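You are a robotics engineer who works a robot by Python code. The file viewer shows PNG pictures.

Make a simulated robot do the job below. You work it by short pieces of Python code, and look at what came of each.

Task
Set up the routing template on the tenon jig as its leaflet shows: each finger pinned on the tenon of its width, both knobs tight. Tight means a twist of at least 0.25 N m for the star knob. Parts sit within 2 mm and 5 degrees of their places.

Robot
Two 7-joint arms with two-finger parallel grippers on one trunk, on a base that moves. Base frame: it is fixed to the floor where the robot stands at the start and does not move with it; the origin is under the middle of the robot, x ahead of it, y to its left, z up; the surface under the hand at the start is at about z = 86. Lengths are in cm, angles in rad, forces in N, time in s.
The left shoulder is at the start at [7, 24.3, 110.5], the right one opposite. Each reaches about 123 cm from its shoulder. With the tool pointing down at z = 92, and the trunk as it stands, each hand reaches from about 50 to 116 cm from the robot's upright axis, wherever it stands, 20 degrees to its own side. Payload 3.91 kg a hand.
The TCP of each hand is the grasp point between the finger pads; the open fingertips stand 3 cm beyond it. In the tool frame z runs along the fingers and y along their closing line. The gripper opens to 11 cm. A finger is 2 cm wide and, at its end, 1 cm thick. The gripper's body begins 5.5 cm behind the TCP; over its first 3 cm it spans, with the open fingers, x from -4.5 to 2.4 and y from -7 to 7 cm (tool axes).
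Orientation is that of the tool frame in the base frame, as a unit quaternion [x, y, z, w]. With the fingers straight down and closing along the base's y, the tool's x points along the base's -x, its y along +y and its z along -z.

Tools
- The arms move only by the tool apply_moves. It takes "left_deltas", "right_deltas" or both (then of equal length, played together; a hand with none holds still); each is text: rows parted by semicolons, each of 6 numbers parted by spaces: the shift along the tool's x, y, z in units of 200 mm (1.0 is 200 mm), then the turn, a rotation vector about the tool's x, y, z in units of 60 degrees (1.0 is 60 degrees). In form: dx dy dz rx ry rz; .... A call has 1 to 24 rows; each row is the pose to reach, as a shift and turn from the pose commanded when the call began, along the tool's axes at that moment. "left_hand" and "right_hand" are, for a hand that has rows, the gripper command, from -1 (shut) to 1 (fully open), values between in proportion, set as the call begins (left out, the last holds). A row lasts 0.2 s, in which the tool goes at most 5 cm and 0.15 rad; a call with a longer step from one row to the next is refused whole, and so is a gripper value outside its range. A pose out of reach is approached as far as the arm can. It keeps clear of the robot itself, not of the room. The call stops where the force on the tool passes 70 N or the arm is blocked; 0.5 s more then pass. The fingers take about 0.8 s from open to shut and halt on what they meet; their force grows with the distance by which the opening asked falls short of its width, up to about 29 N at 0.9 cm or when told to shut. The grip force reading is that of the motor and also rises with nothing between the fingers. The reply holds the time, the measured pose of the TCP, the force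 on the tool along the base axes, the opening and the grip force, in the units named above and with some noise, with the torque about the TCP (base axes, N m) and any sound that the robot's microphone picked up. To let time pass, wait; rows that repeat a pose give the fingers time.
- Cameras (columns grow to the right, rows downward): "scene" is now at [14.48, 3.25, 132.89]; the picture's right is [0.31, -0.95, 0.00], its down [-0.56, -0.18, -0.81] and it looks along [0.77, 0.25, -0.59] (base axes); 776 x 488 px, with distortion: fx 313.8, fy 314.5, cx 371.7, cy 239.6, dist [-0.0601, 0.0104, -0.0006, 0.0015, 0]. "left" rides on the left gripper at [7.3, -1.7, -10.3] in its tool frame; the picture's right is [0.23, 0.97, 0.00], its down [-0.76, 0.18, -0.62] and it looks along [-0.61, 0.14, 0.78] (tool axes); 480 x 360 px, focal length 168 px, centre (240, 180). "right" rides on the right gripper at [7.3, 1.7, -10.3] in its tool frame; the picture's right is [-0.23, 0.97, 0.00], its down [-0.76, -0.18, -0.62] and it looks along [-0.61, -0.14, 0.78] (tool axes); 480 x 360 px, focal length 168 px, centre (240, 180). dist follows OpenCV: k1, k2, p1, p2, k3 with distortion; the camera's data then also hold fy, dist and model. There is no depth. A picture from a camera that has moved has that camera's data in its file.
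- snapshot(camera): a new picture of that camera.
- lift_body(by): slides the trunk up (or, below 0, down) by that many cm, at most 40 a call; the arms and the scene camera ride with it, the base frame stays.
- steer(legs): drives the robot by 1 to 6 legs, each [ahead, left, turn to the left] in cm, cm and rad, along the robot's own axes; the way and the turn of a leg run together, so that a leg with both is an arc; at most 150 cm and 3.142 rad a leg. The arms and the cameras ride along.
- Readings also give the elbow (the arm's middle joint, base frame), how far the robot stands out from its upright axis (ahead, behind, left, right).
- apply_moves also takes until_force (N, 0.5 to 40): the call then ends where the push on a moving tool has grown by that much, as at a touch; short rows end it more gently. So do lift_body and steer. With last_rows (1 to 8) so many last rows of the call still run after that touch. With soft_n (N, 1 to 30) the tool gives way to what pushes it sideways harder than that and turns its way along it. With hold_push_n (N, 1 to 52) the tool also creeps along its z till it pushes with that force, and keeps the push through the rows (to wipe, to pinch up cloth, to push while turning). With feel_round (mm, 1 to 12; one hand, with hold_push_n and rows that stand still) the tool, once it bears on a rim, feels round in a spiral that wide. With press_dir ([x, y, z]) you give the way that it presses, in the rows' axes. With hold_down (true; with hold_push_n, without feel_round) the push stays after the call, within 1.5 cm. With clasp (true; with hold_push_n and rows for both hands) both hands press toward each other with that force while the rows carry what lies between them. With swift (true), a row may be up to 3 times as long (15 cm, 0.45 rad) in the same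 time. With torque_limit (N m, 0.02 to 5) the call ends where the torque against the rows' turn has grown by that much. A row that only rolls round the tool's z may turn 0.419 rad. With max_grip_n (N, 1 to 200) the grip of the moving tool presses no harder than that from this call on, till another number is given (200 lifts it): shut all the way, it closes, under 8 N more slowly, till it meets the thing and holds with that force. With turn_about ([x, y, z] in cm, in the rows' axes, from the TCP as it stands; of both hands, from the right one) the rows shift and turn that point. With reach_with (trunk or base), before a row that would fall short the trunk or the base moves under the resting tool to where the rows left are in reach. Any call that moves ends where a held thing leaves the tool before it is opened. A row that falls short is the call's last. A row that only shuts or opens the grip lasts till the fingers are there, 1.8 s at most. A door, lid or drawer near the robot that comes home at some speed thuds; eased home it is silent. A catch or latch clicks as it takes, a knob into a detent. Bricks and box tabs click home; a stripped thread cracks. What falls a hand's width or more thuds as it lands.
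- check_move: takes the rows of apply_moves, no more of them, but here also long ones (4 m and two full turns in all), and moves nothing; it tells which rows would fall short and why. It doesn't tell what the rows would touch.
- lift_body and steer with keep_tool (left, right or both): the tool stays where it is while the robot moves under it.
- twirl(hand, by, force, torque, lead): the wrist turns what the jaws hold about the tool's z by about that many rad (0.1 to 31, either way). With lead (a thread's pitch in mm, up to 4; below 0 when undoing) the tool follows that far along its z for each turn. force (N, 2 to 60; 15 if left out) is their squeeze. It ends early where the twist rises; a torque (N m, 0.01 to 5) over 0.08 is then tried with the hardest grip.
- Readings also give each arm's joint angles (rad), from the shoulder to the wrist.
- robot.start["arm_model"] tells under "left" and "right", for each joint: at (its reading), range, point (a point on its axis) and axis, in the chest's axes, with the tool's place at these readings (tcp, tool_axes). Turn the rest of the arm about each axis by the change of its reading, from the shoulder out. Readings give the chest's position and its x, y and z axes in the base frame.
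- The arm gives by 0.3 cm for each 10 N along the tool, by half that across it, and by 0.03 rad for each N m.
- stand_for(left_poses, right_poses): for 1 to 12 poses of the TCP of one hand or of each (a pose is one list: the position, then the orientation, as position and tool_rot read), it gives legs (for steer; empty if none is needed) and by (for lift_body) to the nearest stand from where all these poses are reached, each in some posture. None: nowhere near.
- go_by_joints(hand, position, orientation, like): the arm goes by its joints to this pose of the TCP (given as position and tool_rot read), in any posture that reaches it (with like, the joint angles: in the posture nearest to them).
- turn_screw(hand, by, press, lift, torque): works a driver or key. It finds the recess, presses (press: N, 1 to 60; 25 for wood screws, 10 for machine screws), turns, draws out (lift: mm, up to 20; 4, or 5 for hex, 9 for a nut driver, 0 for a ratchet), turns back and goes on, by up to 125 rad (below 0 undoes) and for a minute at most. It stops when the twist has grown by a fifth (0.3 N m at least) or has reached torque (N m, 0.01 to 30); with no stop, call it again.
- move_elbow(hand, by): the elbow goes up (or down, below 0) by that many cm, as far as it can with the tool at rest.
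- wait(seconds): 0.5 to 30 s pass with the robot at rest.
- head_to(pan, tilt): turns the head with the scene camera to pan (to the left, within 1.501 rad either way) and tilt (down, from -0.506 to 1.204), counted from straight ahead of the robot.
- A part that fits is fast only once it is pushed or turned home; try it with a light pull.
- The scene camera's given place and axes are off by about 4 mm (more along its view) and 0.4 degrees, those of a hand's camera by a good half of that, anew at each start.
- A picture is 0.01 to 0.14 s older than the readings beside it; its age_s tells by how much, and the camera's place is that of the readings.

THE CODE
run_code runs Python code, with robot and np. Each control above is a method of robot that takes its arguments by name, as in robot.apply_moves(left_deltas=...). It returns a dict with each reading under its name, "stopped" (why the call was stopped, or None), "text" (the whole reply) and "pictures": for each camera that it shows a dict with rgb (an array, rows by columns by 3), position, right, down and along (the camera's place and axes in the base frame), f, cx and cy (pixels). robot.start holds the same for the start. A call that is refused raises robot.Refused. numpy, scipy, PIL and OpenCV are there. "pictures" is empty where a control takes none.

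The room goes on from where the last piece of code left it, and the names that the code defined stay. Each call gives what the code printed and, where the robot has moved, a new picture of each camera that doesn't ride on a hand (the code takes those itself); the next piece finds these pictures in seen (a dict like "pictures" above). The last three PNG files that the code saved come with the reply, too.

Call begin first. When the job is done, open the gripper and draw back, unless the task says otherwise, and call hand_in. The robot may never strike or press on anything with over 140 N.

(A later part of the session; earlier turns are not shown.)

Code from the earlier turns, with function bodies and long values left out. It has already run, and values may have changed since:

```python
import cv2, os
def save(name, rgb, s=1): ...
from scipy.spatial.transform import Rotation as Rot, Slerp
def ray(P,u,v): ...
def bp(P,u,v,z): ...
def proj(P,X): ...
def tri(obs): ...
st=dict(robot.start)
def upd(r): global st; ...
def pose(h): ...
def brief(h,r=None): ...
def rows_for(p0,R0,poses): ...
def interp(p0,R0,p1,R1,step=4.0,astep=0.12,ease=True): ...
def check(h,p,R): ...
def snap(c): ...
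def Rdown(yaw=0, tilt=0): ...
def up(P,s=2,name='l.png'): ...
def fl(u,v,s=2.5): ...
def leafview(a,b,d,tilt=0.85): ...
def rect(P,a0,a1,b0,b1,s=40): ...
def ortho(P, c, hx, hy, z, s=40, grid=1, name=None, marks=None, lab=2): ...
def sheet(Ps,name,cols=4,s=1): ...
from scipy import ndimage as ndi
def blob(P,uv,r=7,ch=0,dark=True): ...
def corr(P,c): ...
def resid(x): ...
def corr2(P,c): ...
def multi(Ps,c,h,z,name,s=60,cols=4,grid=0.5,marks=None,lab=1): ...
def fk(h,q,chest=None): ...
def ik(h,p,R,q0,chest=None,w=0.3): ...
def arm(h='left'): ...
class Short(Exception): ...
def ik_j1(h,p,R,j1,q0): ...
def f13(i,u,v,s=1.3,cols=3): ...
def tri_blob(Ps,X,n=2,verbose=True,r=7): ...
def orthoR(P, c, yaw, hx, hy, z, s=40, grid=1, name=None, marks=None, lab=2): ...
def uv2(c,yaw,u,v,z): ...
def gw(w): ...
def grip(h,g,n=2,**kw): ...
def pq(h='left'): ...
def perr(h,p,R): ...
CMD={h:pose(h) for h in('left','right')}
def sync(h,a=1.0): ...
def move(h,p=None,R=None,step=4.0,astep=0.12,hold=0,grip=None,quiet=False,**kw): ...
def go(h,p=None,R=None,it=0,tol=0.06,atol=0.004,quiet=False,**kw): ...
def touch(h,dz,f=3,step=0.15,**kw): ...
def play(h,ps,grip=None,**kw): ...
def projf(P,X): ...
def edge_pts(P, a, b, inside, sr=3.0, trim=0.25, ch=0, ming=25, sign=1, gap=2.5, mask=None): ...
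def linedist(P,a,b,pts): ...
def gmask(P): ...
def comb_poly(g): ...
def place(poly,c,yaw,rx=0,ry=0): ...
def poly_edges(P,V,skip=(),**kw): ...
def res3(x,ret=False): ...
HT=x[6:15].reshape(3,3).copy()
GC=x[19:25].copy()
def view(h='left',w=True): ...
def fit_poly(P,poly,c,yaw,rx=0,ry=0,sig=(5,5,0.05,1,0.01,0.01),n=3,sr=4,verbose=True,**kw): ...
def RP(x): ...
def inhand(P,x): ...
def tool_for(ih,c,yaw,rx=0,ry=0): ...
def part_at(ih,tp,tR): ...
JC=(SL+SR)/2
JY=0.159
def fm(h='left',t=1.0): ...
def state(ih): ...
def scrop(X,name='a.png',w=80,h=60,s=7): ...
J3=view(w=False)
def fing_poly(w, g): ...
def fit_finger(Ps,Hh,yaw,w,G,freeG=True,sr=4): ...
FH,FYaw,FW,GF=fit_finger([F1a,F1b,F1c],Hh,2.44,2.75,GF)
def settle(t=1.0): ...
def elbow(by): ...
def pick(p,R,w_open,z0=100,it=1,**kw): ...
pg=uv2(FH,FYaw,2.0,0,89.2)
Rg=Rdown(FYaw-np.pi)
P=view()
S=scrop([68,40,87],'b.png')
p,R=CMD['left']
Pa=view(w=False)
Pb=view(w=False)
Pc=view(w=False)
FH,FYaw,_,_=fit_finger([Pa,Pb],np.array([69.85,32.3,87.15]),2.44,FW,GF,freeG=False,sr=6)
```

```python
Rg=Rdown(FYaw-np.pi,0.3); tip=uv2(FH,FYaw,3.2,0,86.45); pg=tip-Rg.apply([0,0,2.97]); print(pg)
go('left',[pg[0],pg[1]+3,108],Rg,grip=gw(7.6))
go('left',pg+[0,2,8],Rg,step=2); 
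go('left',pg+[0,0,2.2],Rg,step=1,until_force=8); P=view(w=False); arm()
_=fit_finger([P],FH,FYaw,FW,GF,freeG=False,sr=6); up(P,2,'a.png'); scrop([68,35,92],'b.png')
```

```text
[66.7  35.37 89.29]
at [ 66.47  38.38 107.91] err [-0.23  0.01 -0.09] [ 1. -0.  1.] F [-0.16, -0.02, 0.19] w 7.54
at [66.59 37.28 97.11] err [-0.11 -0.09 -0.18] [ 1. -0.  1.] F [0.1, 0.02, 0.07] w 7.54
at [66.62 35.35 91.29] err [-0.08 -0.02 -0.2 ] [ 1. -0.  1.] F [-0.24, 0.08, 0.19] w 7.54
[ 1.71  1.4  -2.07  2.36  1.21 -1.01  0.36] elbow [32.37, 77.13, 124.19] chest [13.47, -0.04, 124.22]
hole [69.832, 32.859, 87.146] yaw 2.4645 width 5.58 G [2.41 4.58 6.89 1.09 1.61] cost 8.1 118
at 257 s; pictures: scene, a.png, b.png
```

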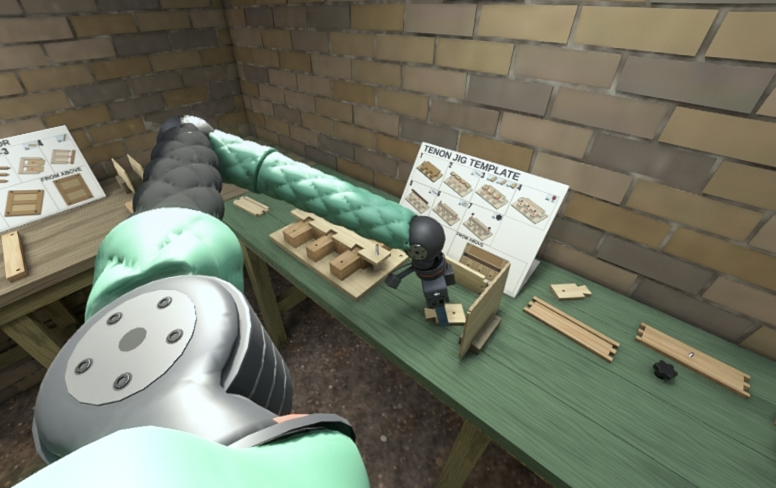

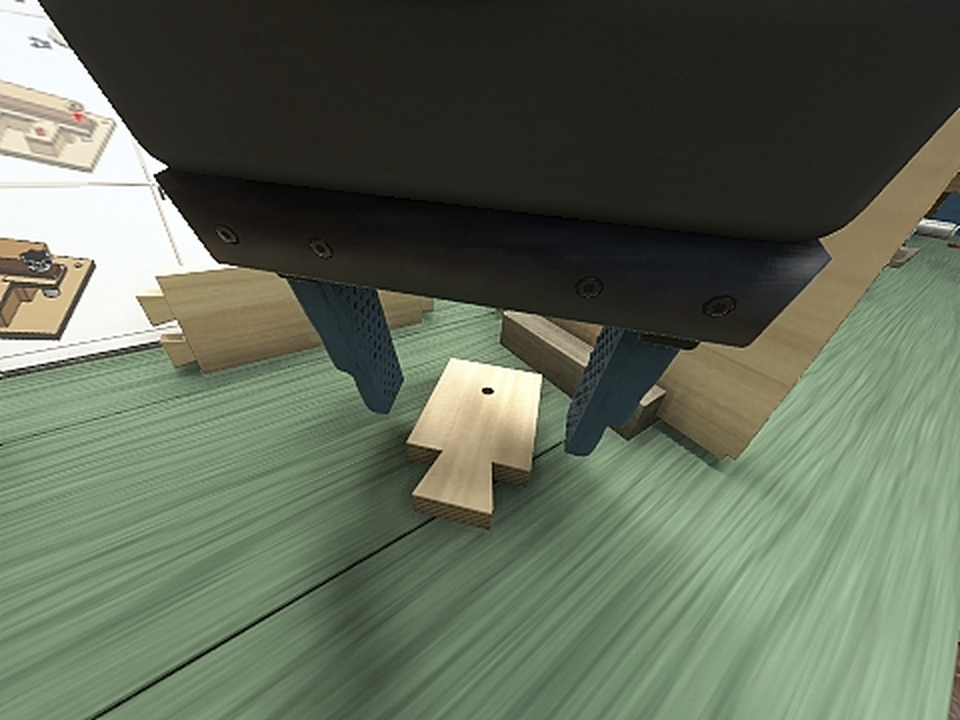

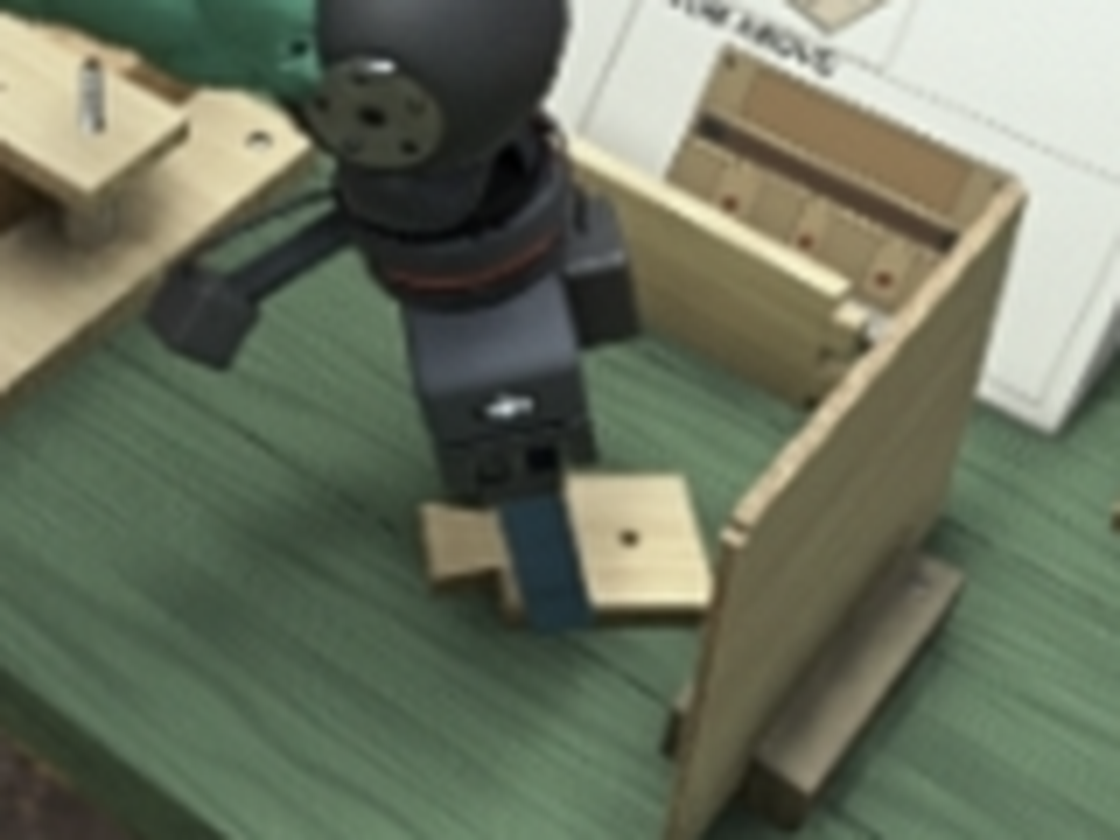

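```python
sync('left',0.6)
r=move('left',pg+[0,0,0.05],Rg,step=0.3,until_force=6); settle(0.5)
grip('left',-1,3); assert 5.0<st['left_gripper_width']<5.7
zg=CMD['left'][0][2]
go('left',[pg[0],pg[1]+2,zg+2],Rg,step=1); go('left',[66.5,40,zg+11],Rg,step=2)
R2=Rot.from_euler('z',-1.6)*Rg
go('left',[67,41,zg+11],R2); arm()
go('left',[67,41,zg+2],R2,step=1.5,until_force=8); scrop([68,42,92],'b.png')
touch('left',2.5,f=4,step=0.2)
```

```text
left p [66.42 35.51 89.3 ] z [0.231, -0.184, -0.955] y [0.624, 0.781, 0.001] F [-0.4, 1.5, 0.0] T [-0.02, -0.03, -0.01] w 7.54 gf 0.1 stop None
left p [66.45 35.48 89.32] z [0.228, -0.182, -0.957] y [0.624, 0.781, -0.001] F [-0.1, -0.7, 0.5] T [-0.01, -0.01, 0.0] w 5.5 gf 28.7 stop None
at [66.6  37.55 91.39] err [-0.1   0.18  0.05] [1. 2. 1.] F [-0.08, 0.23, -0.47] w 5.5
at [ 66.45  40.03 100.3 ] err [-0.05  0.03 -0.04] [ 5.  3. -3.] F [0.15, -0.11, -0.67] w 5.5
at [ 66.88  41.04 100.32] err [-0.12  0.04 -0.02] [-0.  3. -3.] F [-0.04, -0.12, -0.26] w 5.5
[ 1.75  1.42 -1.89  2.18  1.81 -1.42 -1.55] elbow [31.74, 77.07, 125.73] chest [13.54, -0.01, 124.63]
at [66.8  41.   91.39] err [-0.2   0.    0.05] [-0.  3. -3.] F [0.08, -0.01, -0.42] w 5.5
left p [66.92 41.25 89.36] z [-0.192, -0.226, -0.955] y [0.76, -0.649, 0.001] F [-0.2, -1.0, -0.5] T [0.02, -0.03, -0.01] w 5.5 gf 29.3 stop stopped in row 13 (left hand): the force on the tool changed by as much as was asked; the commanded pose now lies on the row's line, as far along as the tool got
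at 278 s; pictures: scene, b.png
```

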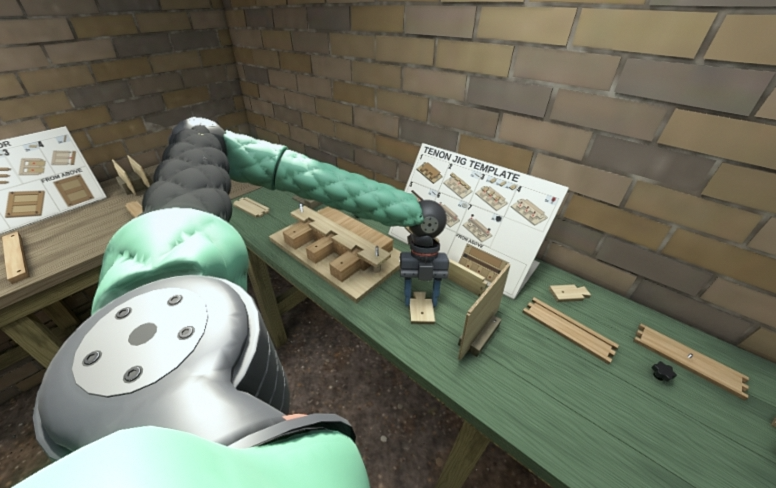

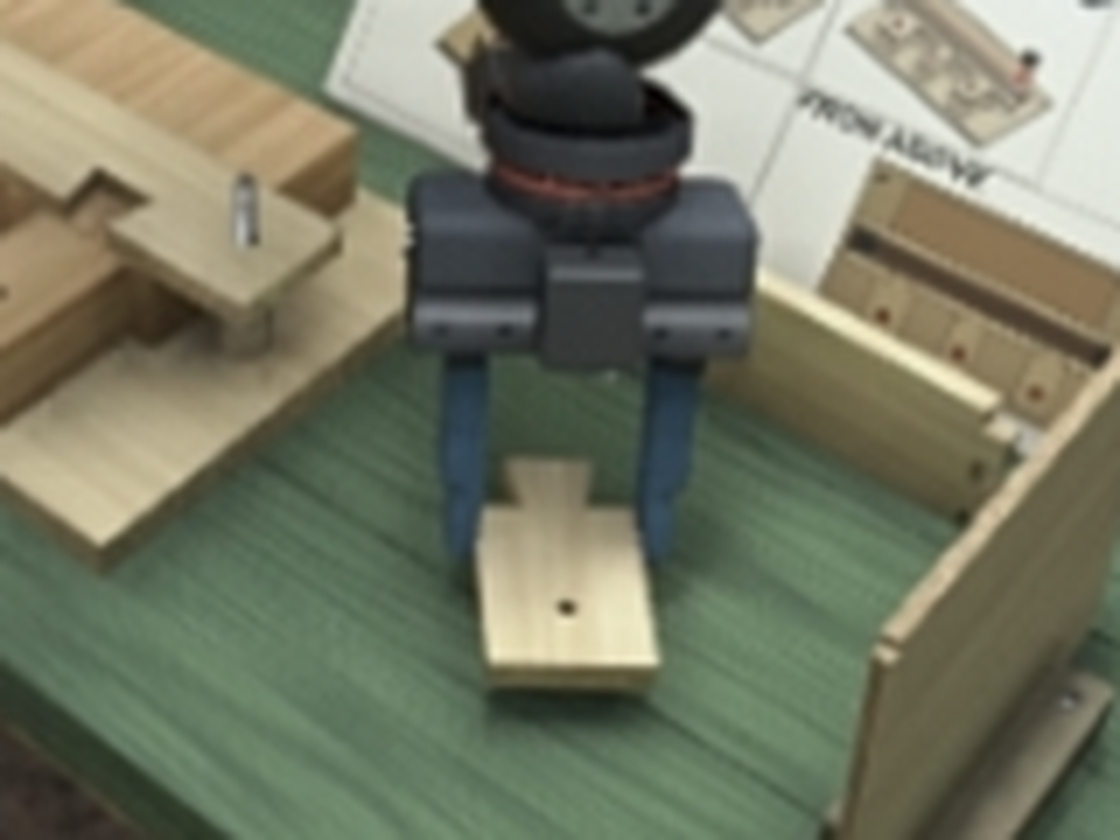

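```python
tip=pose('left')[0]+R2.apply([0,0,2.97]); FYaw2=FYaw-1.6; FH2=uv2(tip,FYaw2,-3.2,0,87.15)
grip('left',gw(7.6),3)
p,R=CMD['left']; go('left',[p[0],p[1],102],R,step=2)
go('left',[tip[0],tip[1],102],Rdown(FYaw2)); arm(); P=view(w=False)
FH,FYaw,_,_=fit_finger([P],FH2,FYaw2,FW,GF,freeG=False,sr=5)
def pick_finger(FH,FYaw,FW,du=2.5,dyaw=0):
    pg=uv2(FH,FYaw,du,0,89.2); Rg=Rdown(FYaw+dyaw)
    go('left',[pg[0],pg[1],91.6],Rg,step=1.5,it=1,grip=gw(2*FW+2)); P=view(w=False)
    H2,Y2,_,_=fit_finger([P],FH,FYaw,FW,GF,freeG=False,sr=6)
    assert np.linalg.norm(H2-FH)<0.4 and abs(Y2-FYaw)<0.05,'moved'
    b=blob(P,proj(P,H2)[0],9); assert b is not None and np.linalg.norm(b[0]-proj(P,H2)[0])<2,'no hole'
    pg=uv2(H2,Y2,du,0,89.2); Rg=Rdown(Y2+dyaw)
    r=move('left',pg,Rg,step=0.3,until_force=6,quiet=True); settle(0.5)
    assert pose('left')[0][2]<89.5,'touched high'
    grip('left',-1,3); Pg=view(); xg=fit_poly(Pg,fing_poly(FW,GF),H2,Y2,sig=(5,5,0.03,1,0.003,0.003))
    go('left',pg+[0,0,3],Rg,step=1); P=view(w=False)
    ih=inhand(Pg,xg); x0=part_at(ih,P['tp'],P['tR']); xx=fit_poly(P,fing_poly(FW,GF),x0[:3],*x0[3:],sig=(5,5,0.03,1,0.005,0.005))
    ih2=inhand(P,xx); print('in hand',ih[0],ih2[0],(ih[1].inv()*ih2[1]).as_rotvec().round(4).tolist(),st['left_gripper_width'])
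    return ih2,P
IH,P=pick_finger(FH,FYaw,FW); up(P,2,'a.png')
```

```text
left p [66.88 41.05 89.39] z [-0.195, -0.225, -0.955] y [0.76, -0.65, -0.002] F [0.0, 0.9, 0.4] T [0.04, 0.0, -0.01] w 7.6 gf 0.1 stop None
at [ 67.03  41.12 101.94] err [ 0.03  0.12 -0.06] [-0.  3. -3.] F [0.04, -0.06, -0.06] w 7.6
at [ 66.22  40.67 102.23] err [-0.13  0.09  0.23] [-4.  0. -2.] F [0.06, 0.08, -0.06] w 7.6
[ 1.67  1.42 -1.76  2.31  1.51 -1.48  1.76] elbow [31.77, 76.97, 125.64] chest [13.54, 0.05, 125.17]
hole [64.242, 37.666, 87.13] yaw 0.8643 width 5.6 G [2.41 4.57 6.89 1.1  1.61] cost 8.8 102
at [65.84 39.71 91.56] err [-0.03  0.14 -0.04] [-4.  0.  0.] F [0.22, 0.15, 0.22] w 7.6
hole [64.279, 37.778, 87.141] yaw 0.8646 width 5.6 G [2.41 4.57 6.89 1.09 1.61] cost 6.9 136
left p [65.9  39.8  89.33] z [0.002, 0.005, -1.0] y [-0.758, 0.652, 0.002] F [0.3, -0.4, 0.7] T [0.0, 0.0, 0.0] w 5.5 gf 29.1 stop None
fit [64.361, 37.726, 87.191] [0.8622, -0.0001, -0.0059] n 105 med 0.01
at [65.93 39.76 92.32] err [0.03 0.08 0.12] [ 7. -1.  0.] F [0.08, 0.02, -0.35] w 5.5
fit [64.43, 37.831, 90.079] [0.8613, 0.0001, -0.0065] n 97 med 0.01
in hand [ 2.48 -0.07  2.11] [ 2.48 -0.07  2.11] [-0.0003, -0.0003, -0.0004] 5.5
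at 302 s; pictures: scene, a.png
```

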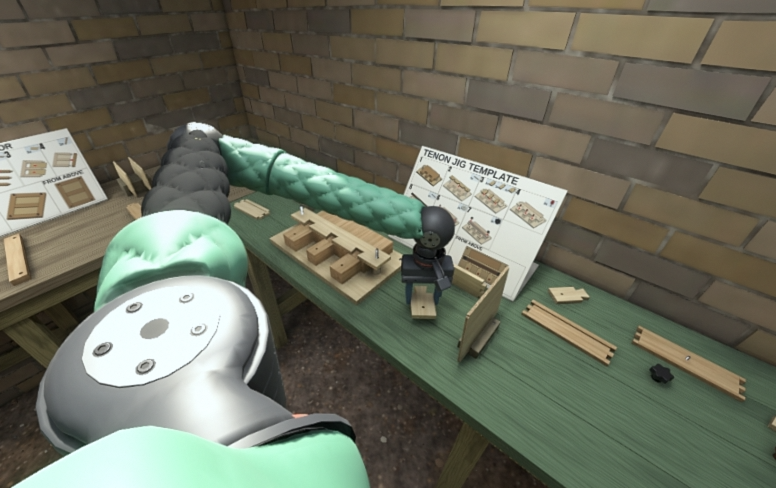

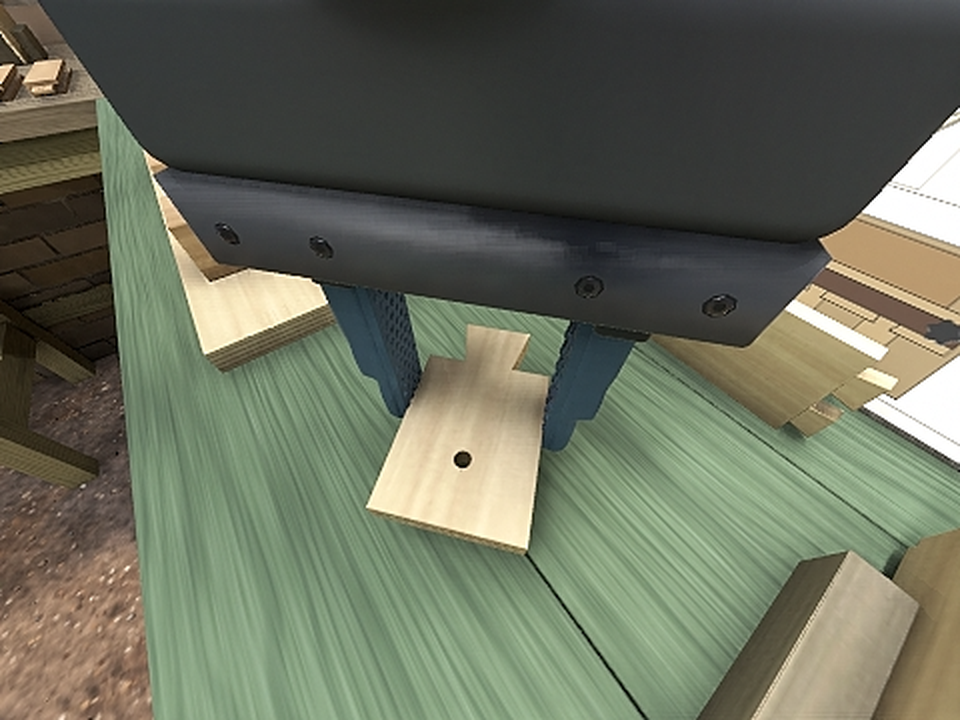

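```python
PZ=92.9
xp=fit_poly(J3,comb_poly(GC),np.r_[JC[:2]+[0.15,0],PZ],JY,sig=(5,5,0.05,1,0.002,0.002),ming=15)
for X in HT:
    b=blob(J3,proj(J3,X)[0]); W=bp(J3,*b[0],xp[2]-1.18); print((W-X).round(2),RP(xp).inv().apply(W-xp[:3]).round(3).tolist())
go('left',[66,41,104],CMD['left'][1],step=3)
def fing_target(v,z,du=0): return uv2(JC,JY,-7.48+du,v,z)
p,R=tool_for(IH,fing_target(10.38,102),JY); go('left',p,R,step=3); arm()
p,R=tool_for(IH,fing_target(10.38,PZ+1.7),JY); go('left',p,R,step=1.5,it=2); arm()
P=view(w=False); up(P,2,'a.png'); orthoR(P,JC,JY,11,19,PZ,42,lab=1,name='b.png',marks=comb_poly(GC).tolist())
```

```text
fit [62.56, 71.955, 93.041] [0.1588, -0.0013, 0.0005] n 260 med 0.1
[0.08 0.09 0.13] [-7.505, 10.425, -1.17]
[0.07 0.09 0.13] [-7.515, 0.06, -1.184]
[0.07 0.12 0.13] [-7.515, -10.304, -1.198]
at [ 65.95  40.98 103.95] err [-0.05 -0.02 -0.05] [6. 1. 0.] F [0.05, -0.2, -0.25] w 5.5
at [ 55.87  81.37 104.03] err [-0.01 -0.04 -0.08] [ 4. -1. -2.] F [-0.11, 0.36, -0.43] w 5.5
[ 1.73  1.91 -1.72  1.89  1.51 -1.59  0.14] elbow [5.8, 76.74, 122.84] chest [13.35, 0.13, 125.5]
at [55.86 81.47 96.77] err [-0.02  0.06  0.06] [ 4. -1. -2.] F [0.2, 0.01, -0.67] w 5.5
[ 1.69  1.9  -1.83  1.87  1.48 -1.44  0.14] elbow [6.27, 76.64, 123.03] chest [13.35, 0.13, 125.53]
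at 314 s; pictures: scene, a.png, b.png
```

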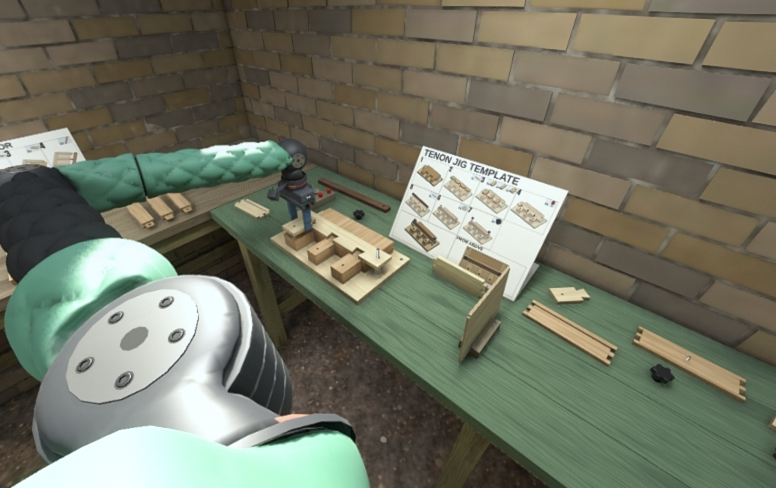

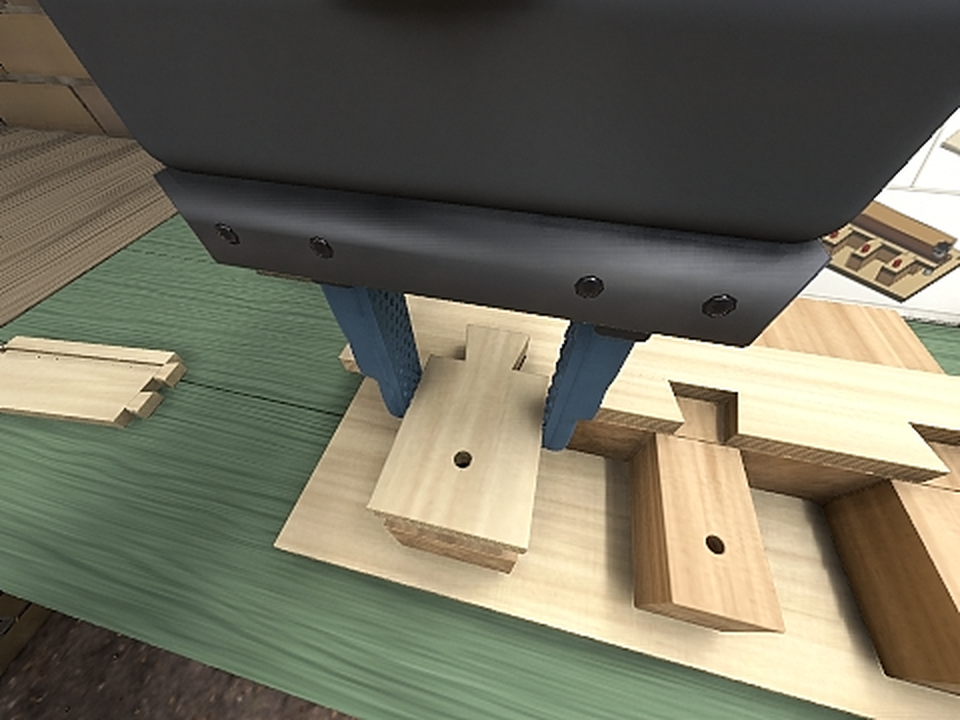

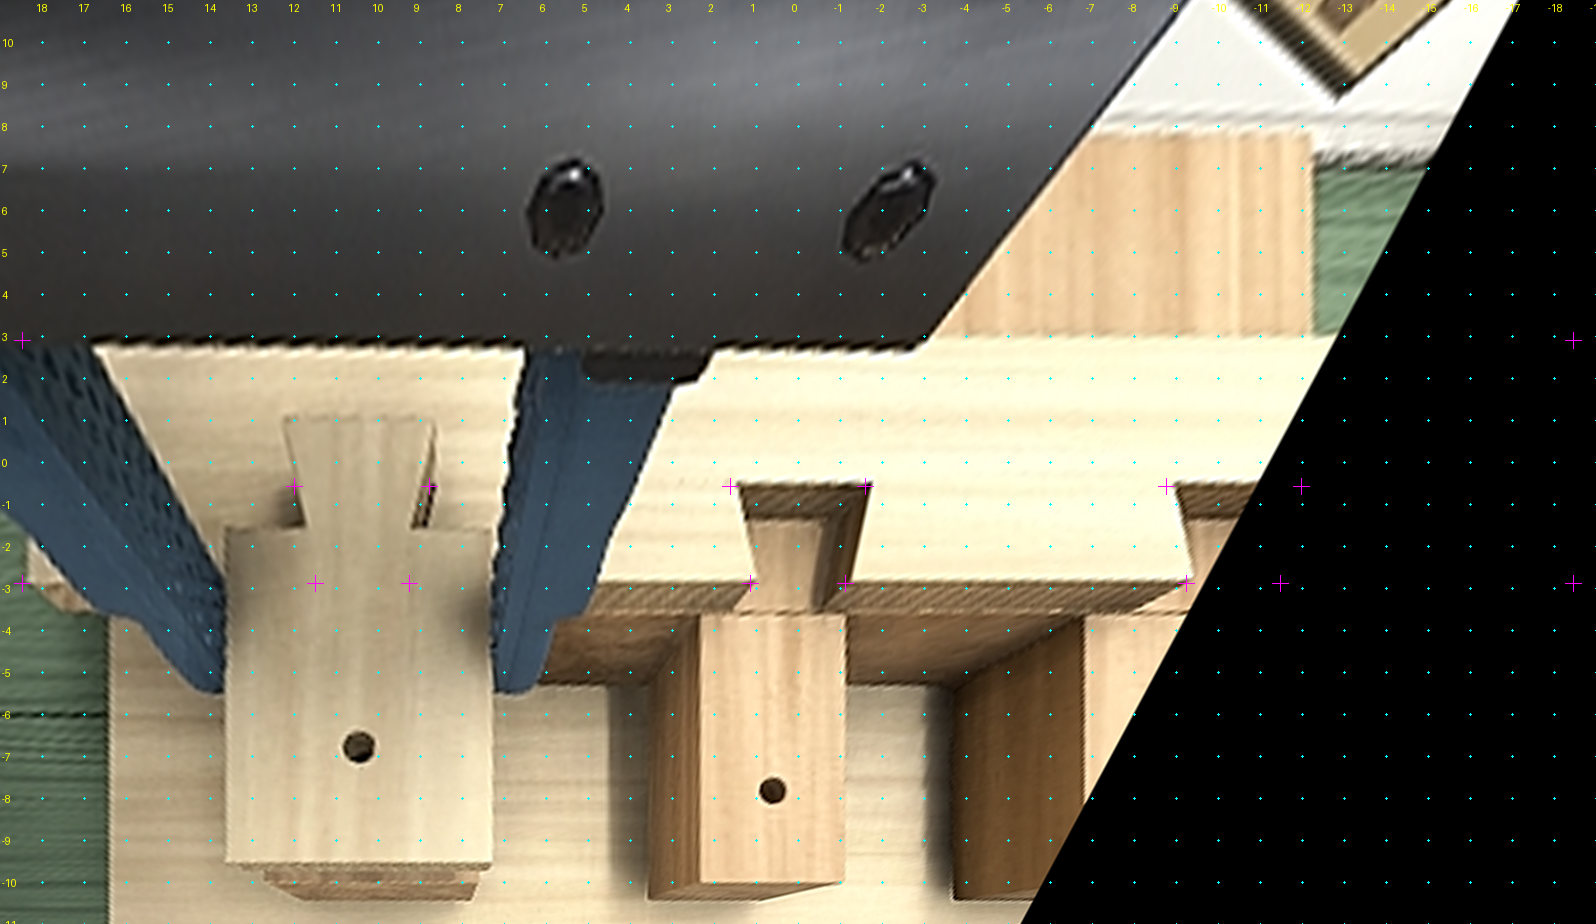

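```python
_gm=gmask
EXTRA=[]
def gmask(P):
    m=_gm(P)
    for poly in EXTRA:
        k=np.zeros((360,480),np.uint8); cv2.fillPoly(k,[cv2.convexHull(np.round(proj(P,poly)).astype(np.int32))],1)
        m|=ndi.binary_dilation(k>0,iterations=4)
    return m
def rel_finger(P,IH,FW,v,verbose=True,skip=()):
    global EXTRA
    xf=part_at(IH,P['tp'],P['tR']); V=place(fing_poly(FW,GF),xf[:3],*xf[3:])
    EXTRA=[np.vstack([V,V-[0,0,1.2]])]
    xp=fit_poly(P,comb_poly(GC),np.r_[JC[:2],PZ+0.03],JY,sig=(5,5,0.03,1,0.001,0.001),ming=15,verbose=verbose,skip=skip)
    EXTRA=[]
    d=Rot.from_euler('z',-xp[3]).apply(xf[:3]-xp[:3])-[-7.5,v,0]
    out=np.r_[d,xf[3]-xp[3],xf[4:]]
    tipd=d[1]+5.7*out[3]
    if verbose: print('rel u,v,z',d.round(3).tolist(),'yaw,rx,ry',out[3:].round(4).tolist(),'v at tongue',round(tipd,3))
    return out,xp
d,xp=rel_finger(P,IH,FW,10.38)
def nudge(du,dv,dz=0,dyaw=0,about=None,**kw):
    p,R=CMD['left']; Rz=Rot.from_euler('z',dyaw)
    if about is not None: p=about+Rz.apply(p-about)
    return go('left',p+uv2([0,0],JY,du,dv,dz),Rz*R,**kw)
nudge(-d[0],-d[1],-0.2,-d[3],about=part_at(IH,P['tp'],P['tR'])[:3],quiet=True); P=view(w=False); d,xp=rel_finger(P,IH,FW,10.38)
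```

```text
fit [62.525, 71.774, 92.935] [0.1601, -0.0003, 0.0001] n 111 med 0.09
rel u,v,z [0.035, -0.035, 1.653] yaw,rx,ry [-0.0014, 0.0032, -0.0011] v at tongue -0.043
fit [62.403, 71.869, 93.032] [0.16, -0.0004, 0.0001] n 110 med 0.09
rel u,v,z [0.014, 0.033, 1.458] yaw,rx,ry [-0.0023, 0.0021, 0.0004] v at tongue 0.02
at 315 s; pictures: scene
```

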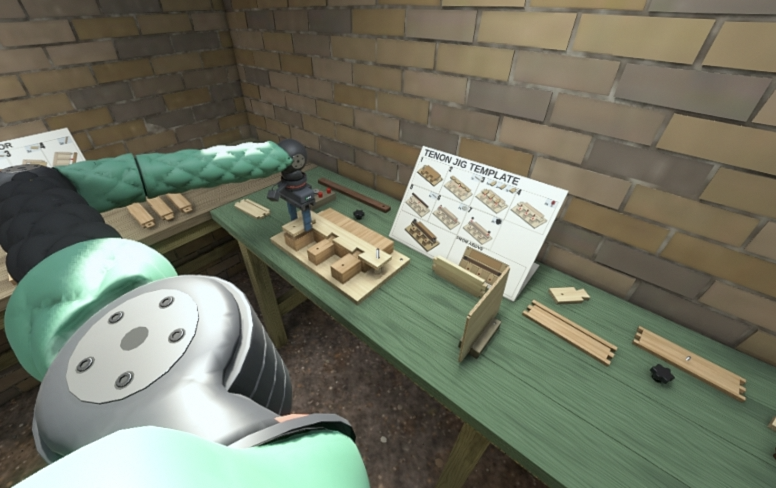

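```python
r=touch('left',1.9,f=3.5,step=0.1); P=view(); d,xp=rel_finger(P,IH,FW,10.38); print(fm()); save('a.png',np.ascontiguousarray(P['rgb'][::-1,::-1][130:310,150:400]),5)
```

```text
left p [55.93 81.57 94.95] z [-0.002, 0.004, -1.0] y [-0.157, 0.988, 0.004] F [0.6, -0.6, -1.1] T [-0.02, -0.01, 0.0] w 5.5 gf 28.9 stop stopped in row 19 (left hand): the force on the tool changed by as much as was asked; the commanded pose now lies on the row's line, as far along as the tool got
fit [62.513, 71.781, 92.849] [0.1592, 0.0, -0.0001] n 92 med 0.09
rel u,v,z [0.077, -0.011, 0.015] yaw,rx,ry [-0.0001, 0.0009, 0.0031] v at tongue -0.011
(array([ 0.25,  0.14, -0.53]), array([0.01, 0.08, 0.01]))
at 322 s; pictures: scene, a.png
```

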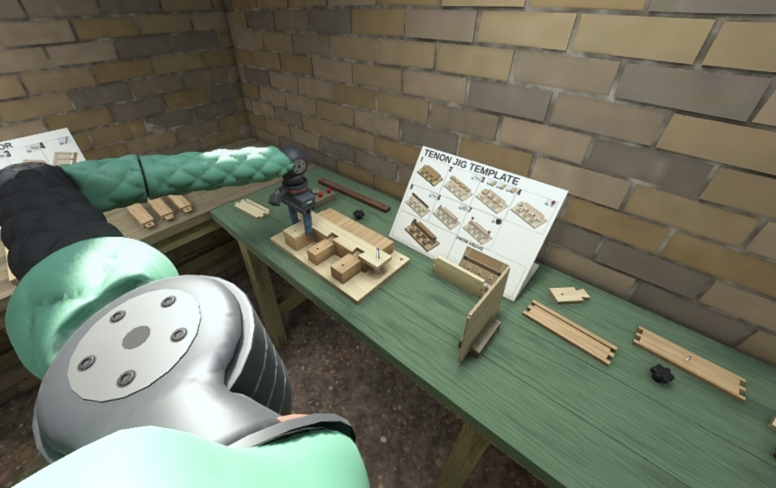

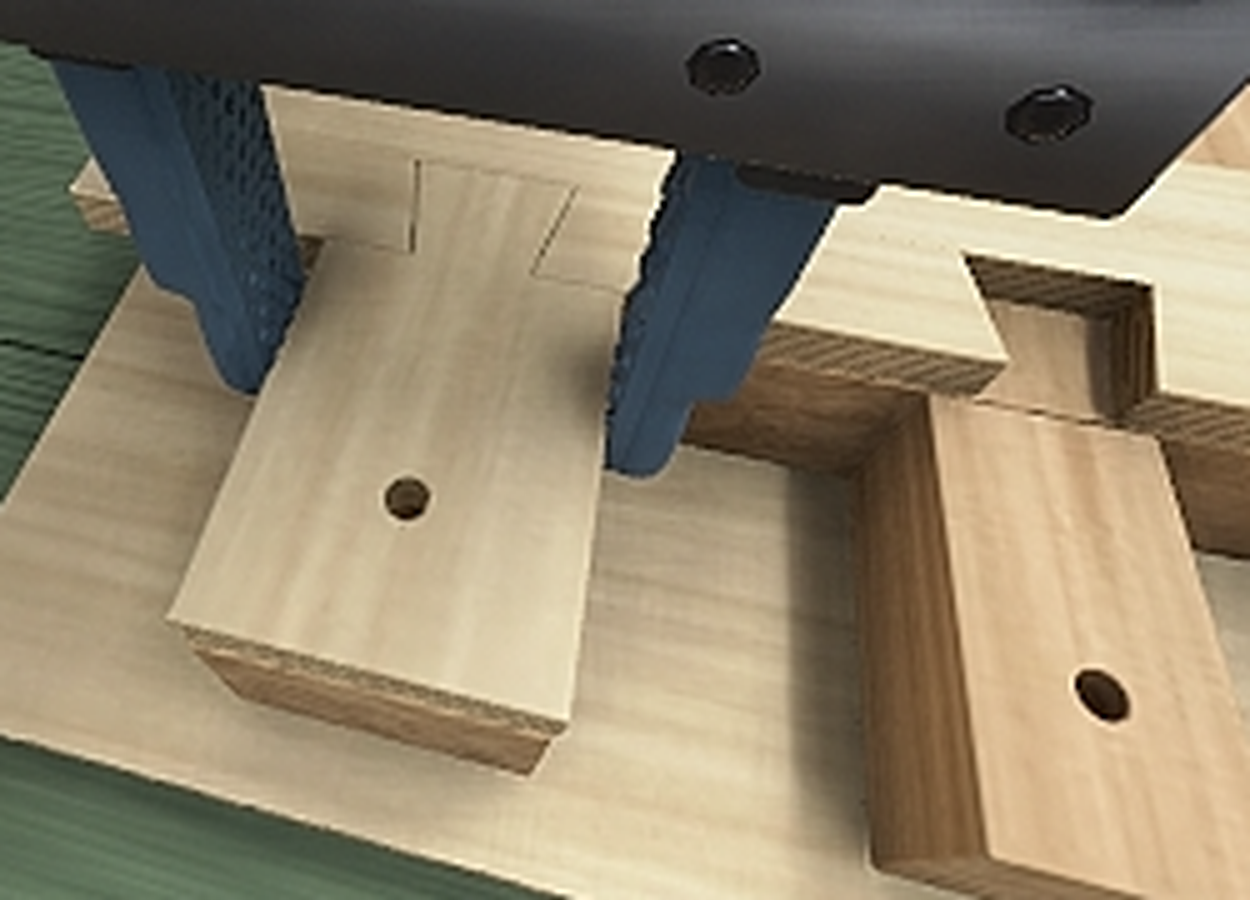

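```python
grip('left',gw(7.3),3)
p,R=CMD['left']; go('left',p+[0,0,10],R,step=1.5); J4=view(w=False)
r=upd(robot.head_to(pan=0.1,tilt=0.6))
go('left',[66,45,116],Rdown(0),grip=1); go('left',[76,8,116],Rdown(0)); arm()
go('left',[88,2,112],Rdown(0.3)); arm(); K1=view(w=False)
go('left',[90,-18,108],Rdown(0)); arm(); K2=view(w=False)
up(K1,2,'a.png'); up(K2,2,'b.png')
```

```text
left p [55.92 81.51 95.07] z [-0.002, 0.002, -1.0] y [-0.157, 0.988, 0.002] F [-0.1, -0.8, 0.9] T [0.0, 0.01, 0.01] w 7.28 gf 0.0 stop None
at [ 55.86  81.37 104.98] err [ 0.02 -0.07  0.03] [-2.  1. -3.] F [0.23, 0.04, -0.01] w 7.28
at [ 66.16  45.15 116.03] err [0.16 0.15 0.03] [-4.  2.  6.] F [0.1, 0.16, 0.06] w 11.02
at [ 75.97   7.96 116.1 ] err [-0.03 -0.04  0.1 ] [ 2. -2. -2.] F [0.09, -0.04, 0.08] w 11.02
[ 1.68  0.71 -1.5   2.1   1.71 -1.65  1.4 ] elbow [63.16, 56.55, 131.0] chest [13.88, -0.35, 125.79]
at [ 87.99   2.02 112.06] err [-0.01  0.02  0.06] [-4. -1.  1.] F [0.05, -0.04, 0.03] w 11.02
[ 1.65  0.54 -1.55  1.79  1.64 -1.6   1.56] elbow [68.23, 49.06, 129.31] chest [13.84, -0.3, 125.46]
at [ 90.12 -18.02 108.17] err [ 0.12 -0.02  0.17] [-2. -4.  2.] F [0.2, 0.19, 0.07] w 11.02
[ 1.6   0.18 -1.57  1.52  1.59 -1.57  1.34] elbow [73.81, 30.37, 127.24] chest [13.82, -0.57, 125.69]
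at 341 s; pictures: scene, a.png, b.png
```

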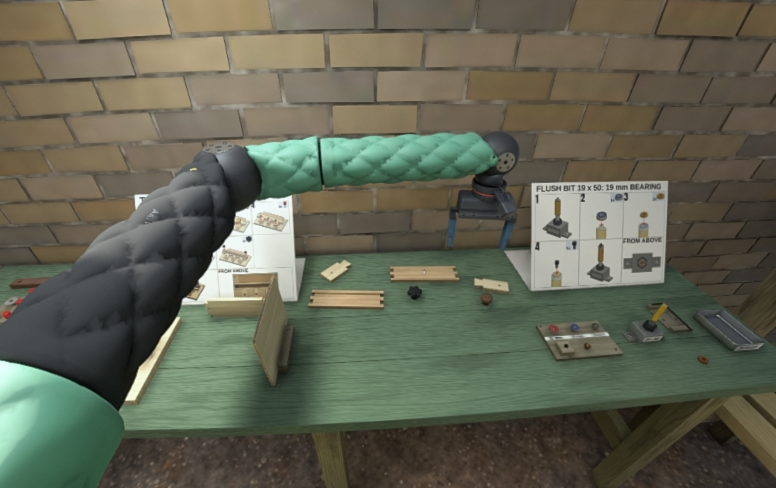

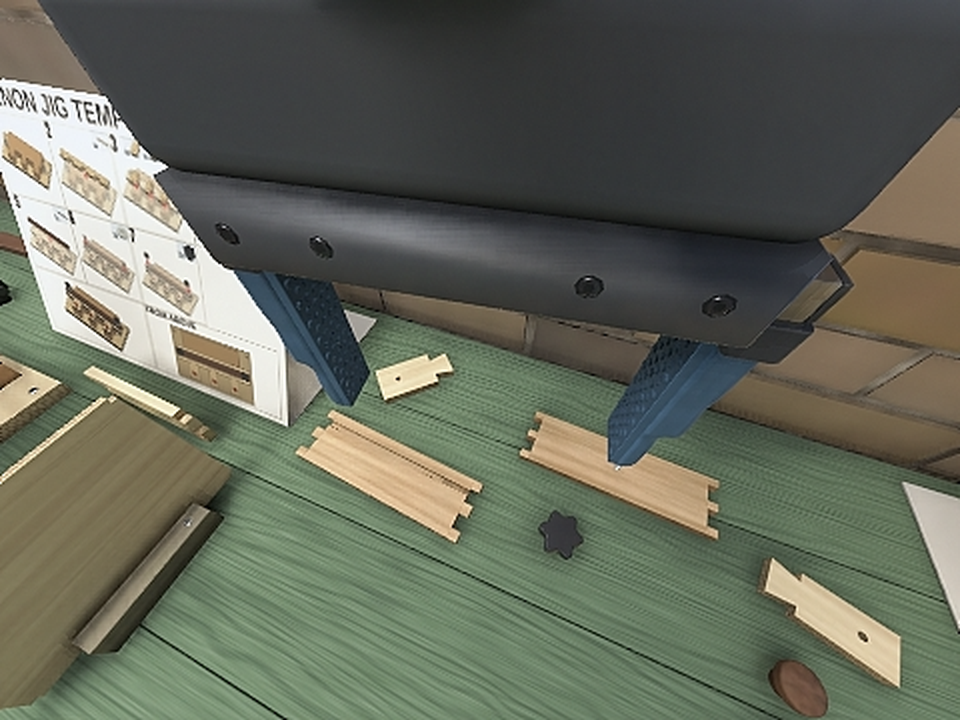

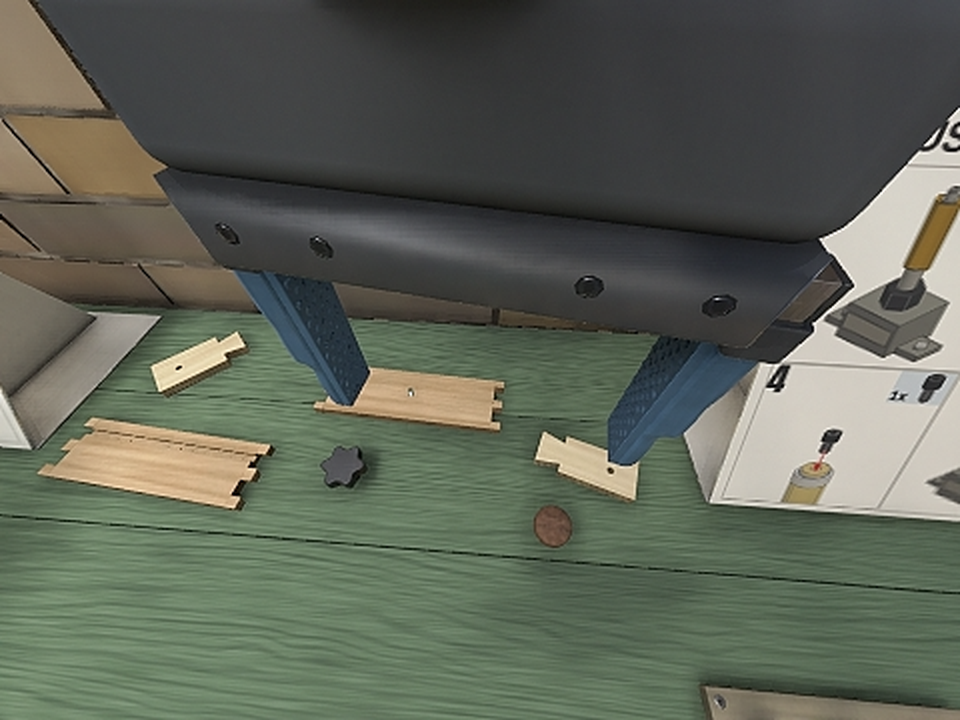

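```python
H3,_=tri([(K1,*fl(863,637,2)),(K2,*fl(611,470,2))]); H2,_=tri([(K1,*fl(398,378,2)),(K2,*fl(179,368,2))]); print(H2,H3)
H2=bp(K1,*fl(398,378,2),87.15); H3=bp(K2,*fl(611,470,2),87.15)
t2=bp(K1,*fl(448,361,2),87.15); t3=bp(K2,*fl(539,446,2),87.15)
y2=np.arctan2(*(t2-H2)[[1,0]]); y3=np.arctan2(*(t3-H3)[[1,0]]); print(y2,y3)
H2,y2,W2,_=fit_finger([K1,K2],H2,y2,2.1,GF,freeG=False,sr=3)
H3,y3,W3,_=fit_finger([K1,K2],H3,y3,2.1,GF,freeG=False,sr=3)
print('knob',tri([(K1,*fl(561,534,2)),(K2,*fl(342,466,2))]),'brown',tri([(K1,*fl(800,690,2)),(K2,*fl(552,525,2))]))
print('wall',bp(K2,*fl(200,310,2),86),bp(K2,*fl(600,330,2),86),'stand',bp(K2,*fl(161,316,2),86),bp(K2,*fl(35,448,2),86),'leaf2',bp(K2,*fl(710,502,2),86),bp(K1,*fl(903,483,2),86))
ortho(K2,(98,-10),14,40,87.15,20,name='a.png',grid=2)
```

```text
[98.2  19.91 86.65] [ 97.09 -29.24  86.99]
-0.619991056525122 1.4494880350518868
hole [97.901, 19.321, 87.136] yaw -0.624 width 4.76 G [2.41 4.57 6.89 1.1  1.61] cost 18.3 104
hole [96.975, -29.196, 87.133] yaw 1.4212 width 3.83 G [2.41 4.57 6.89 1.1  1.61] cost 16.6 144
knob (array([91.37, -5.02, 88.16]), [array([-0.1,  0.2]), array([ 0.1, -0.2])]) brown (array([ 90.72, -24.17,  87.92]), [array([-0.2,  1.3]), array([ 0.2, -1.1])])
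wall [107.7   25.66  86.  ] [116.62 -28.28  86.  ] stand [105.47  29.93  86.  ] [86.63 27.   86.  ] leaf2 [ 96.67 -38.39  86.  ] [115.15 -35.03  86.  ]
at 341 s; pictures: a.png
```

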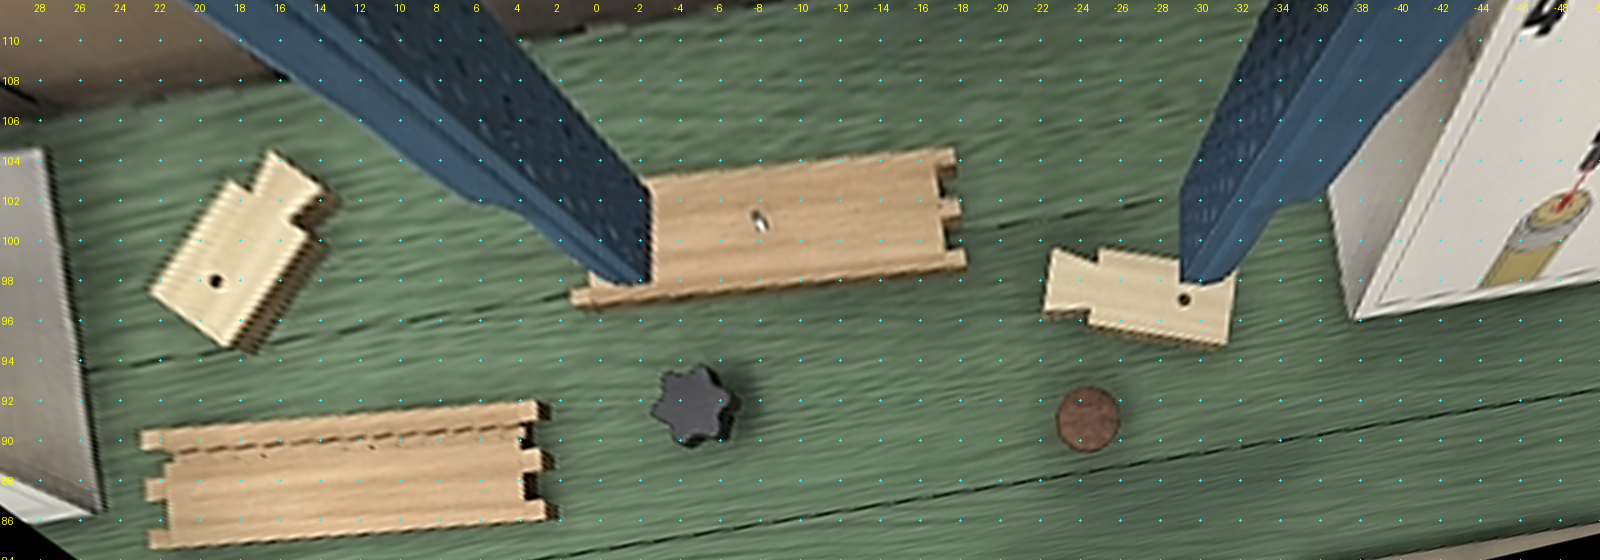

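```python
def pick_finger(FH,FYaw,FW,du=2.5,dyaw=0,extra=2.0):
    pg=uv2(FH,FYaw,du,0,89.2); Rg=Rdown(FYaw+dyaw)
    go('left',[pg[0],pg[1],93.0],Rg,step=1.5,it=1,grip=gw(2*FW+extra)); P=view(w=False)
    H2,Y2,W,_=fit_finger([P],FH,FYaw,FW,GF,freeG=False,sr=6)
    up(P,2,'c.png')
    assert np.linalg.norm(H2-FH)<0.5 and abs(Y2-FYaw)<0.05,'moved'
    b=blob(P,proj(P,H2)[0],9); assert b is not None and np.linalg.norm(b[0]-proj(P,H2)[0])<2,'no hole'
    pg=uv2(H2,Y2,du,0,89.2); Rg=Rdown(Y2+dyaw)
    r=move('left',pg+[0,0,3.5],Rg,quiet=True)
    r=move('left',pg,Rg,step=0.3,until_force=5,quiet=True); settle(0.5)
    assert pose('left')[0][2]<89.5,'touched high'
    grip('left',-1,3); Pg=view(); xg=fit_poly(Pg,fing_poly(W,GF),H2,Y2,sig=(5,5,0.03,1,0.003,0.003))
    go('left',pg+[0,0,4],Rg,step=1); P=view(w=False)
    ih=inhand(Pg,xg); x0=part_at(ih,P['tp'],P['tR']); xx=fit_poly(P,fing_poly(W,GF),x0[:3],*x0[3:],sig=(5,5,0.03,1,0.005,0.005))
    ih2=inhand(P,xx); print('in hand',ih[0],ih2[0],(ih[1].inv()*ih2[1]).as_rotvec().round(4).tolist(),st['left_gripper_width'])
    return ih2,P,W
pg=uv2(H3,y3,2.0,0,0)
go('left',[92,-20,106],Rdown(y3-np.pi)); arm()
go('left',[pg[0],pg[1],100],Rdown(y3-np.pi),step=2); arm()
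IH,P,W3=pick_finger(H3,y3,W3,du=2.0,dyaw=-np.pi,extra=1.6); arm(); up(P,2,'a.png')
```

```text
at [ 92.04 -19.92 106.27] err [0.04 0.08 0.27] [ 3.  3. -3.] F [-0.01, 0.38, 0.01] w 11.02
[ 1.58  0.13 -1.57  1.43  1.58 -1.57 -0.43] elbow [73.95, 27.76, 125.95] chest [13.76, -0.64, 125.32]
at [ 97.17 -27.03 100.33] err [-0.1   0.19  0.33] [ 3.  3. -3.] F [0.21, -0.05, 0.06] w 11.02
[ 1.53 -0.04 -1.62  1.13  1.55 -1.51 -0.55] elbow [73.69, 18.08, 123.12] chest [13.85, -0.66, 125.21]
at [ 97.31 -27.11  93.15] err [0.04 0.11 0.15] [-1.  2. -3.] F [0.08, -0.09, 0.13] w 5.46
hole [96.923, -29.283, 87.136] yaw 1.4203 width 3.81 G [2.41 4.57 6.9  1.09 1.61] cost 5.5 114
left p [ 97.23 -27.32  89.34] z [0.002, 0.004, -1.0] y [0.988, -0.155, 0.001] F [0.7, -0.6, -0.3] T [0.02, -0.03, -0.01] w 3.68 gf 28.8 stop None
fit [96.944, -29.363, 87.194] [1.4201, 0.0004, -0.0014] n 89 med 0.09
at [ 97.21 -27.24  93.33] err [-0.01  0.07  0.13] [ 4. -2. -5.] F [0.17, -0.05, -0.49] w 3.68
fit [96.85, -29.243, 91.117] [1.4187, 0.0016, 0.0001] n 89 med 0.09
in hand [-1.96 -0.07  2.15] [-1.96 -0.08  2.15] [0.0022, 0.0004, -0.002] 3.68
[ 1.45 -0.05 -1.64  1.1   1.49 -1.46 -0.56] elbow [73.26, 17.49, 118.96] chest [13.88, -0.71, 125.38]
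at 360 s; pictures: scene, c.png, a.png
```

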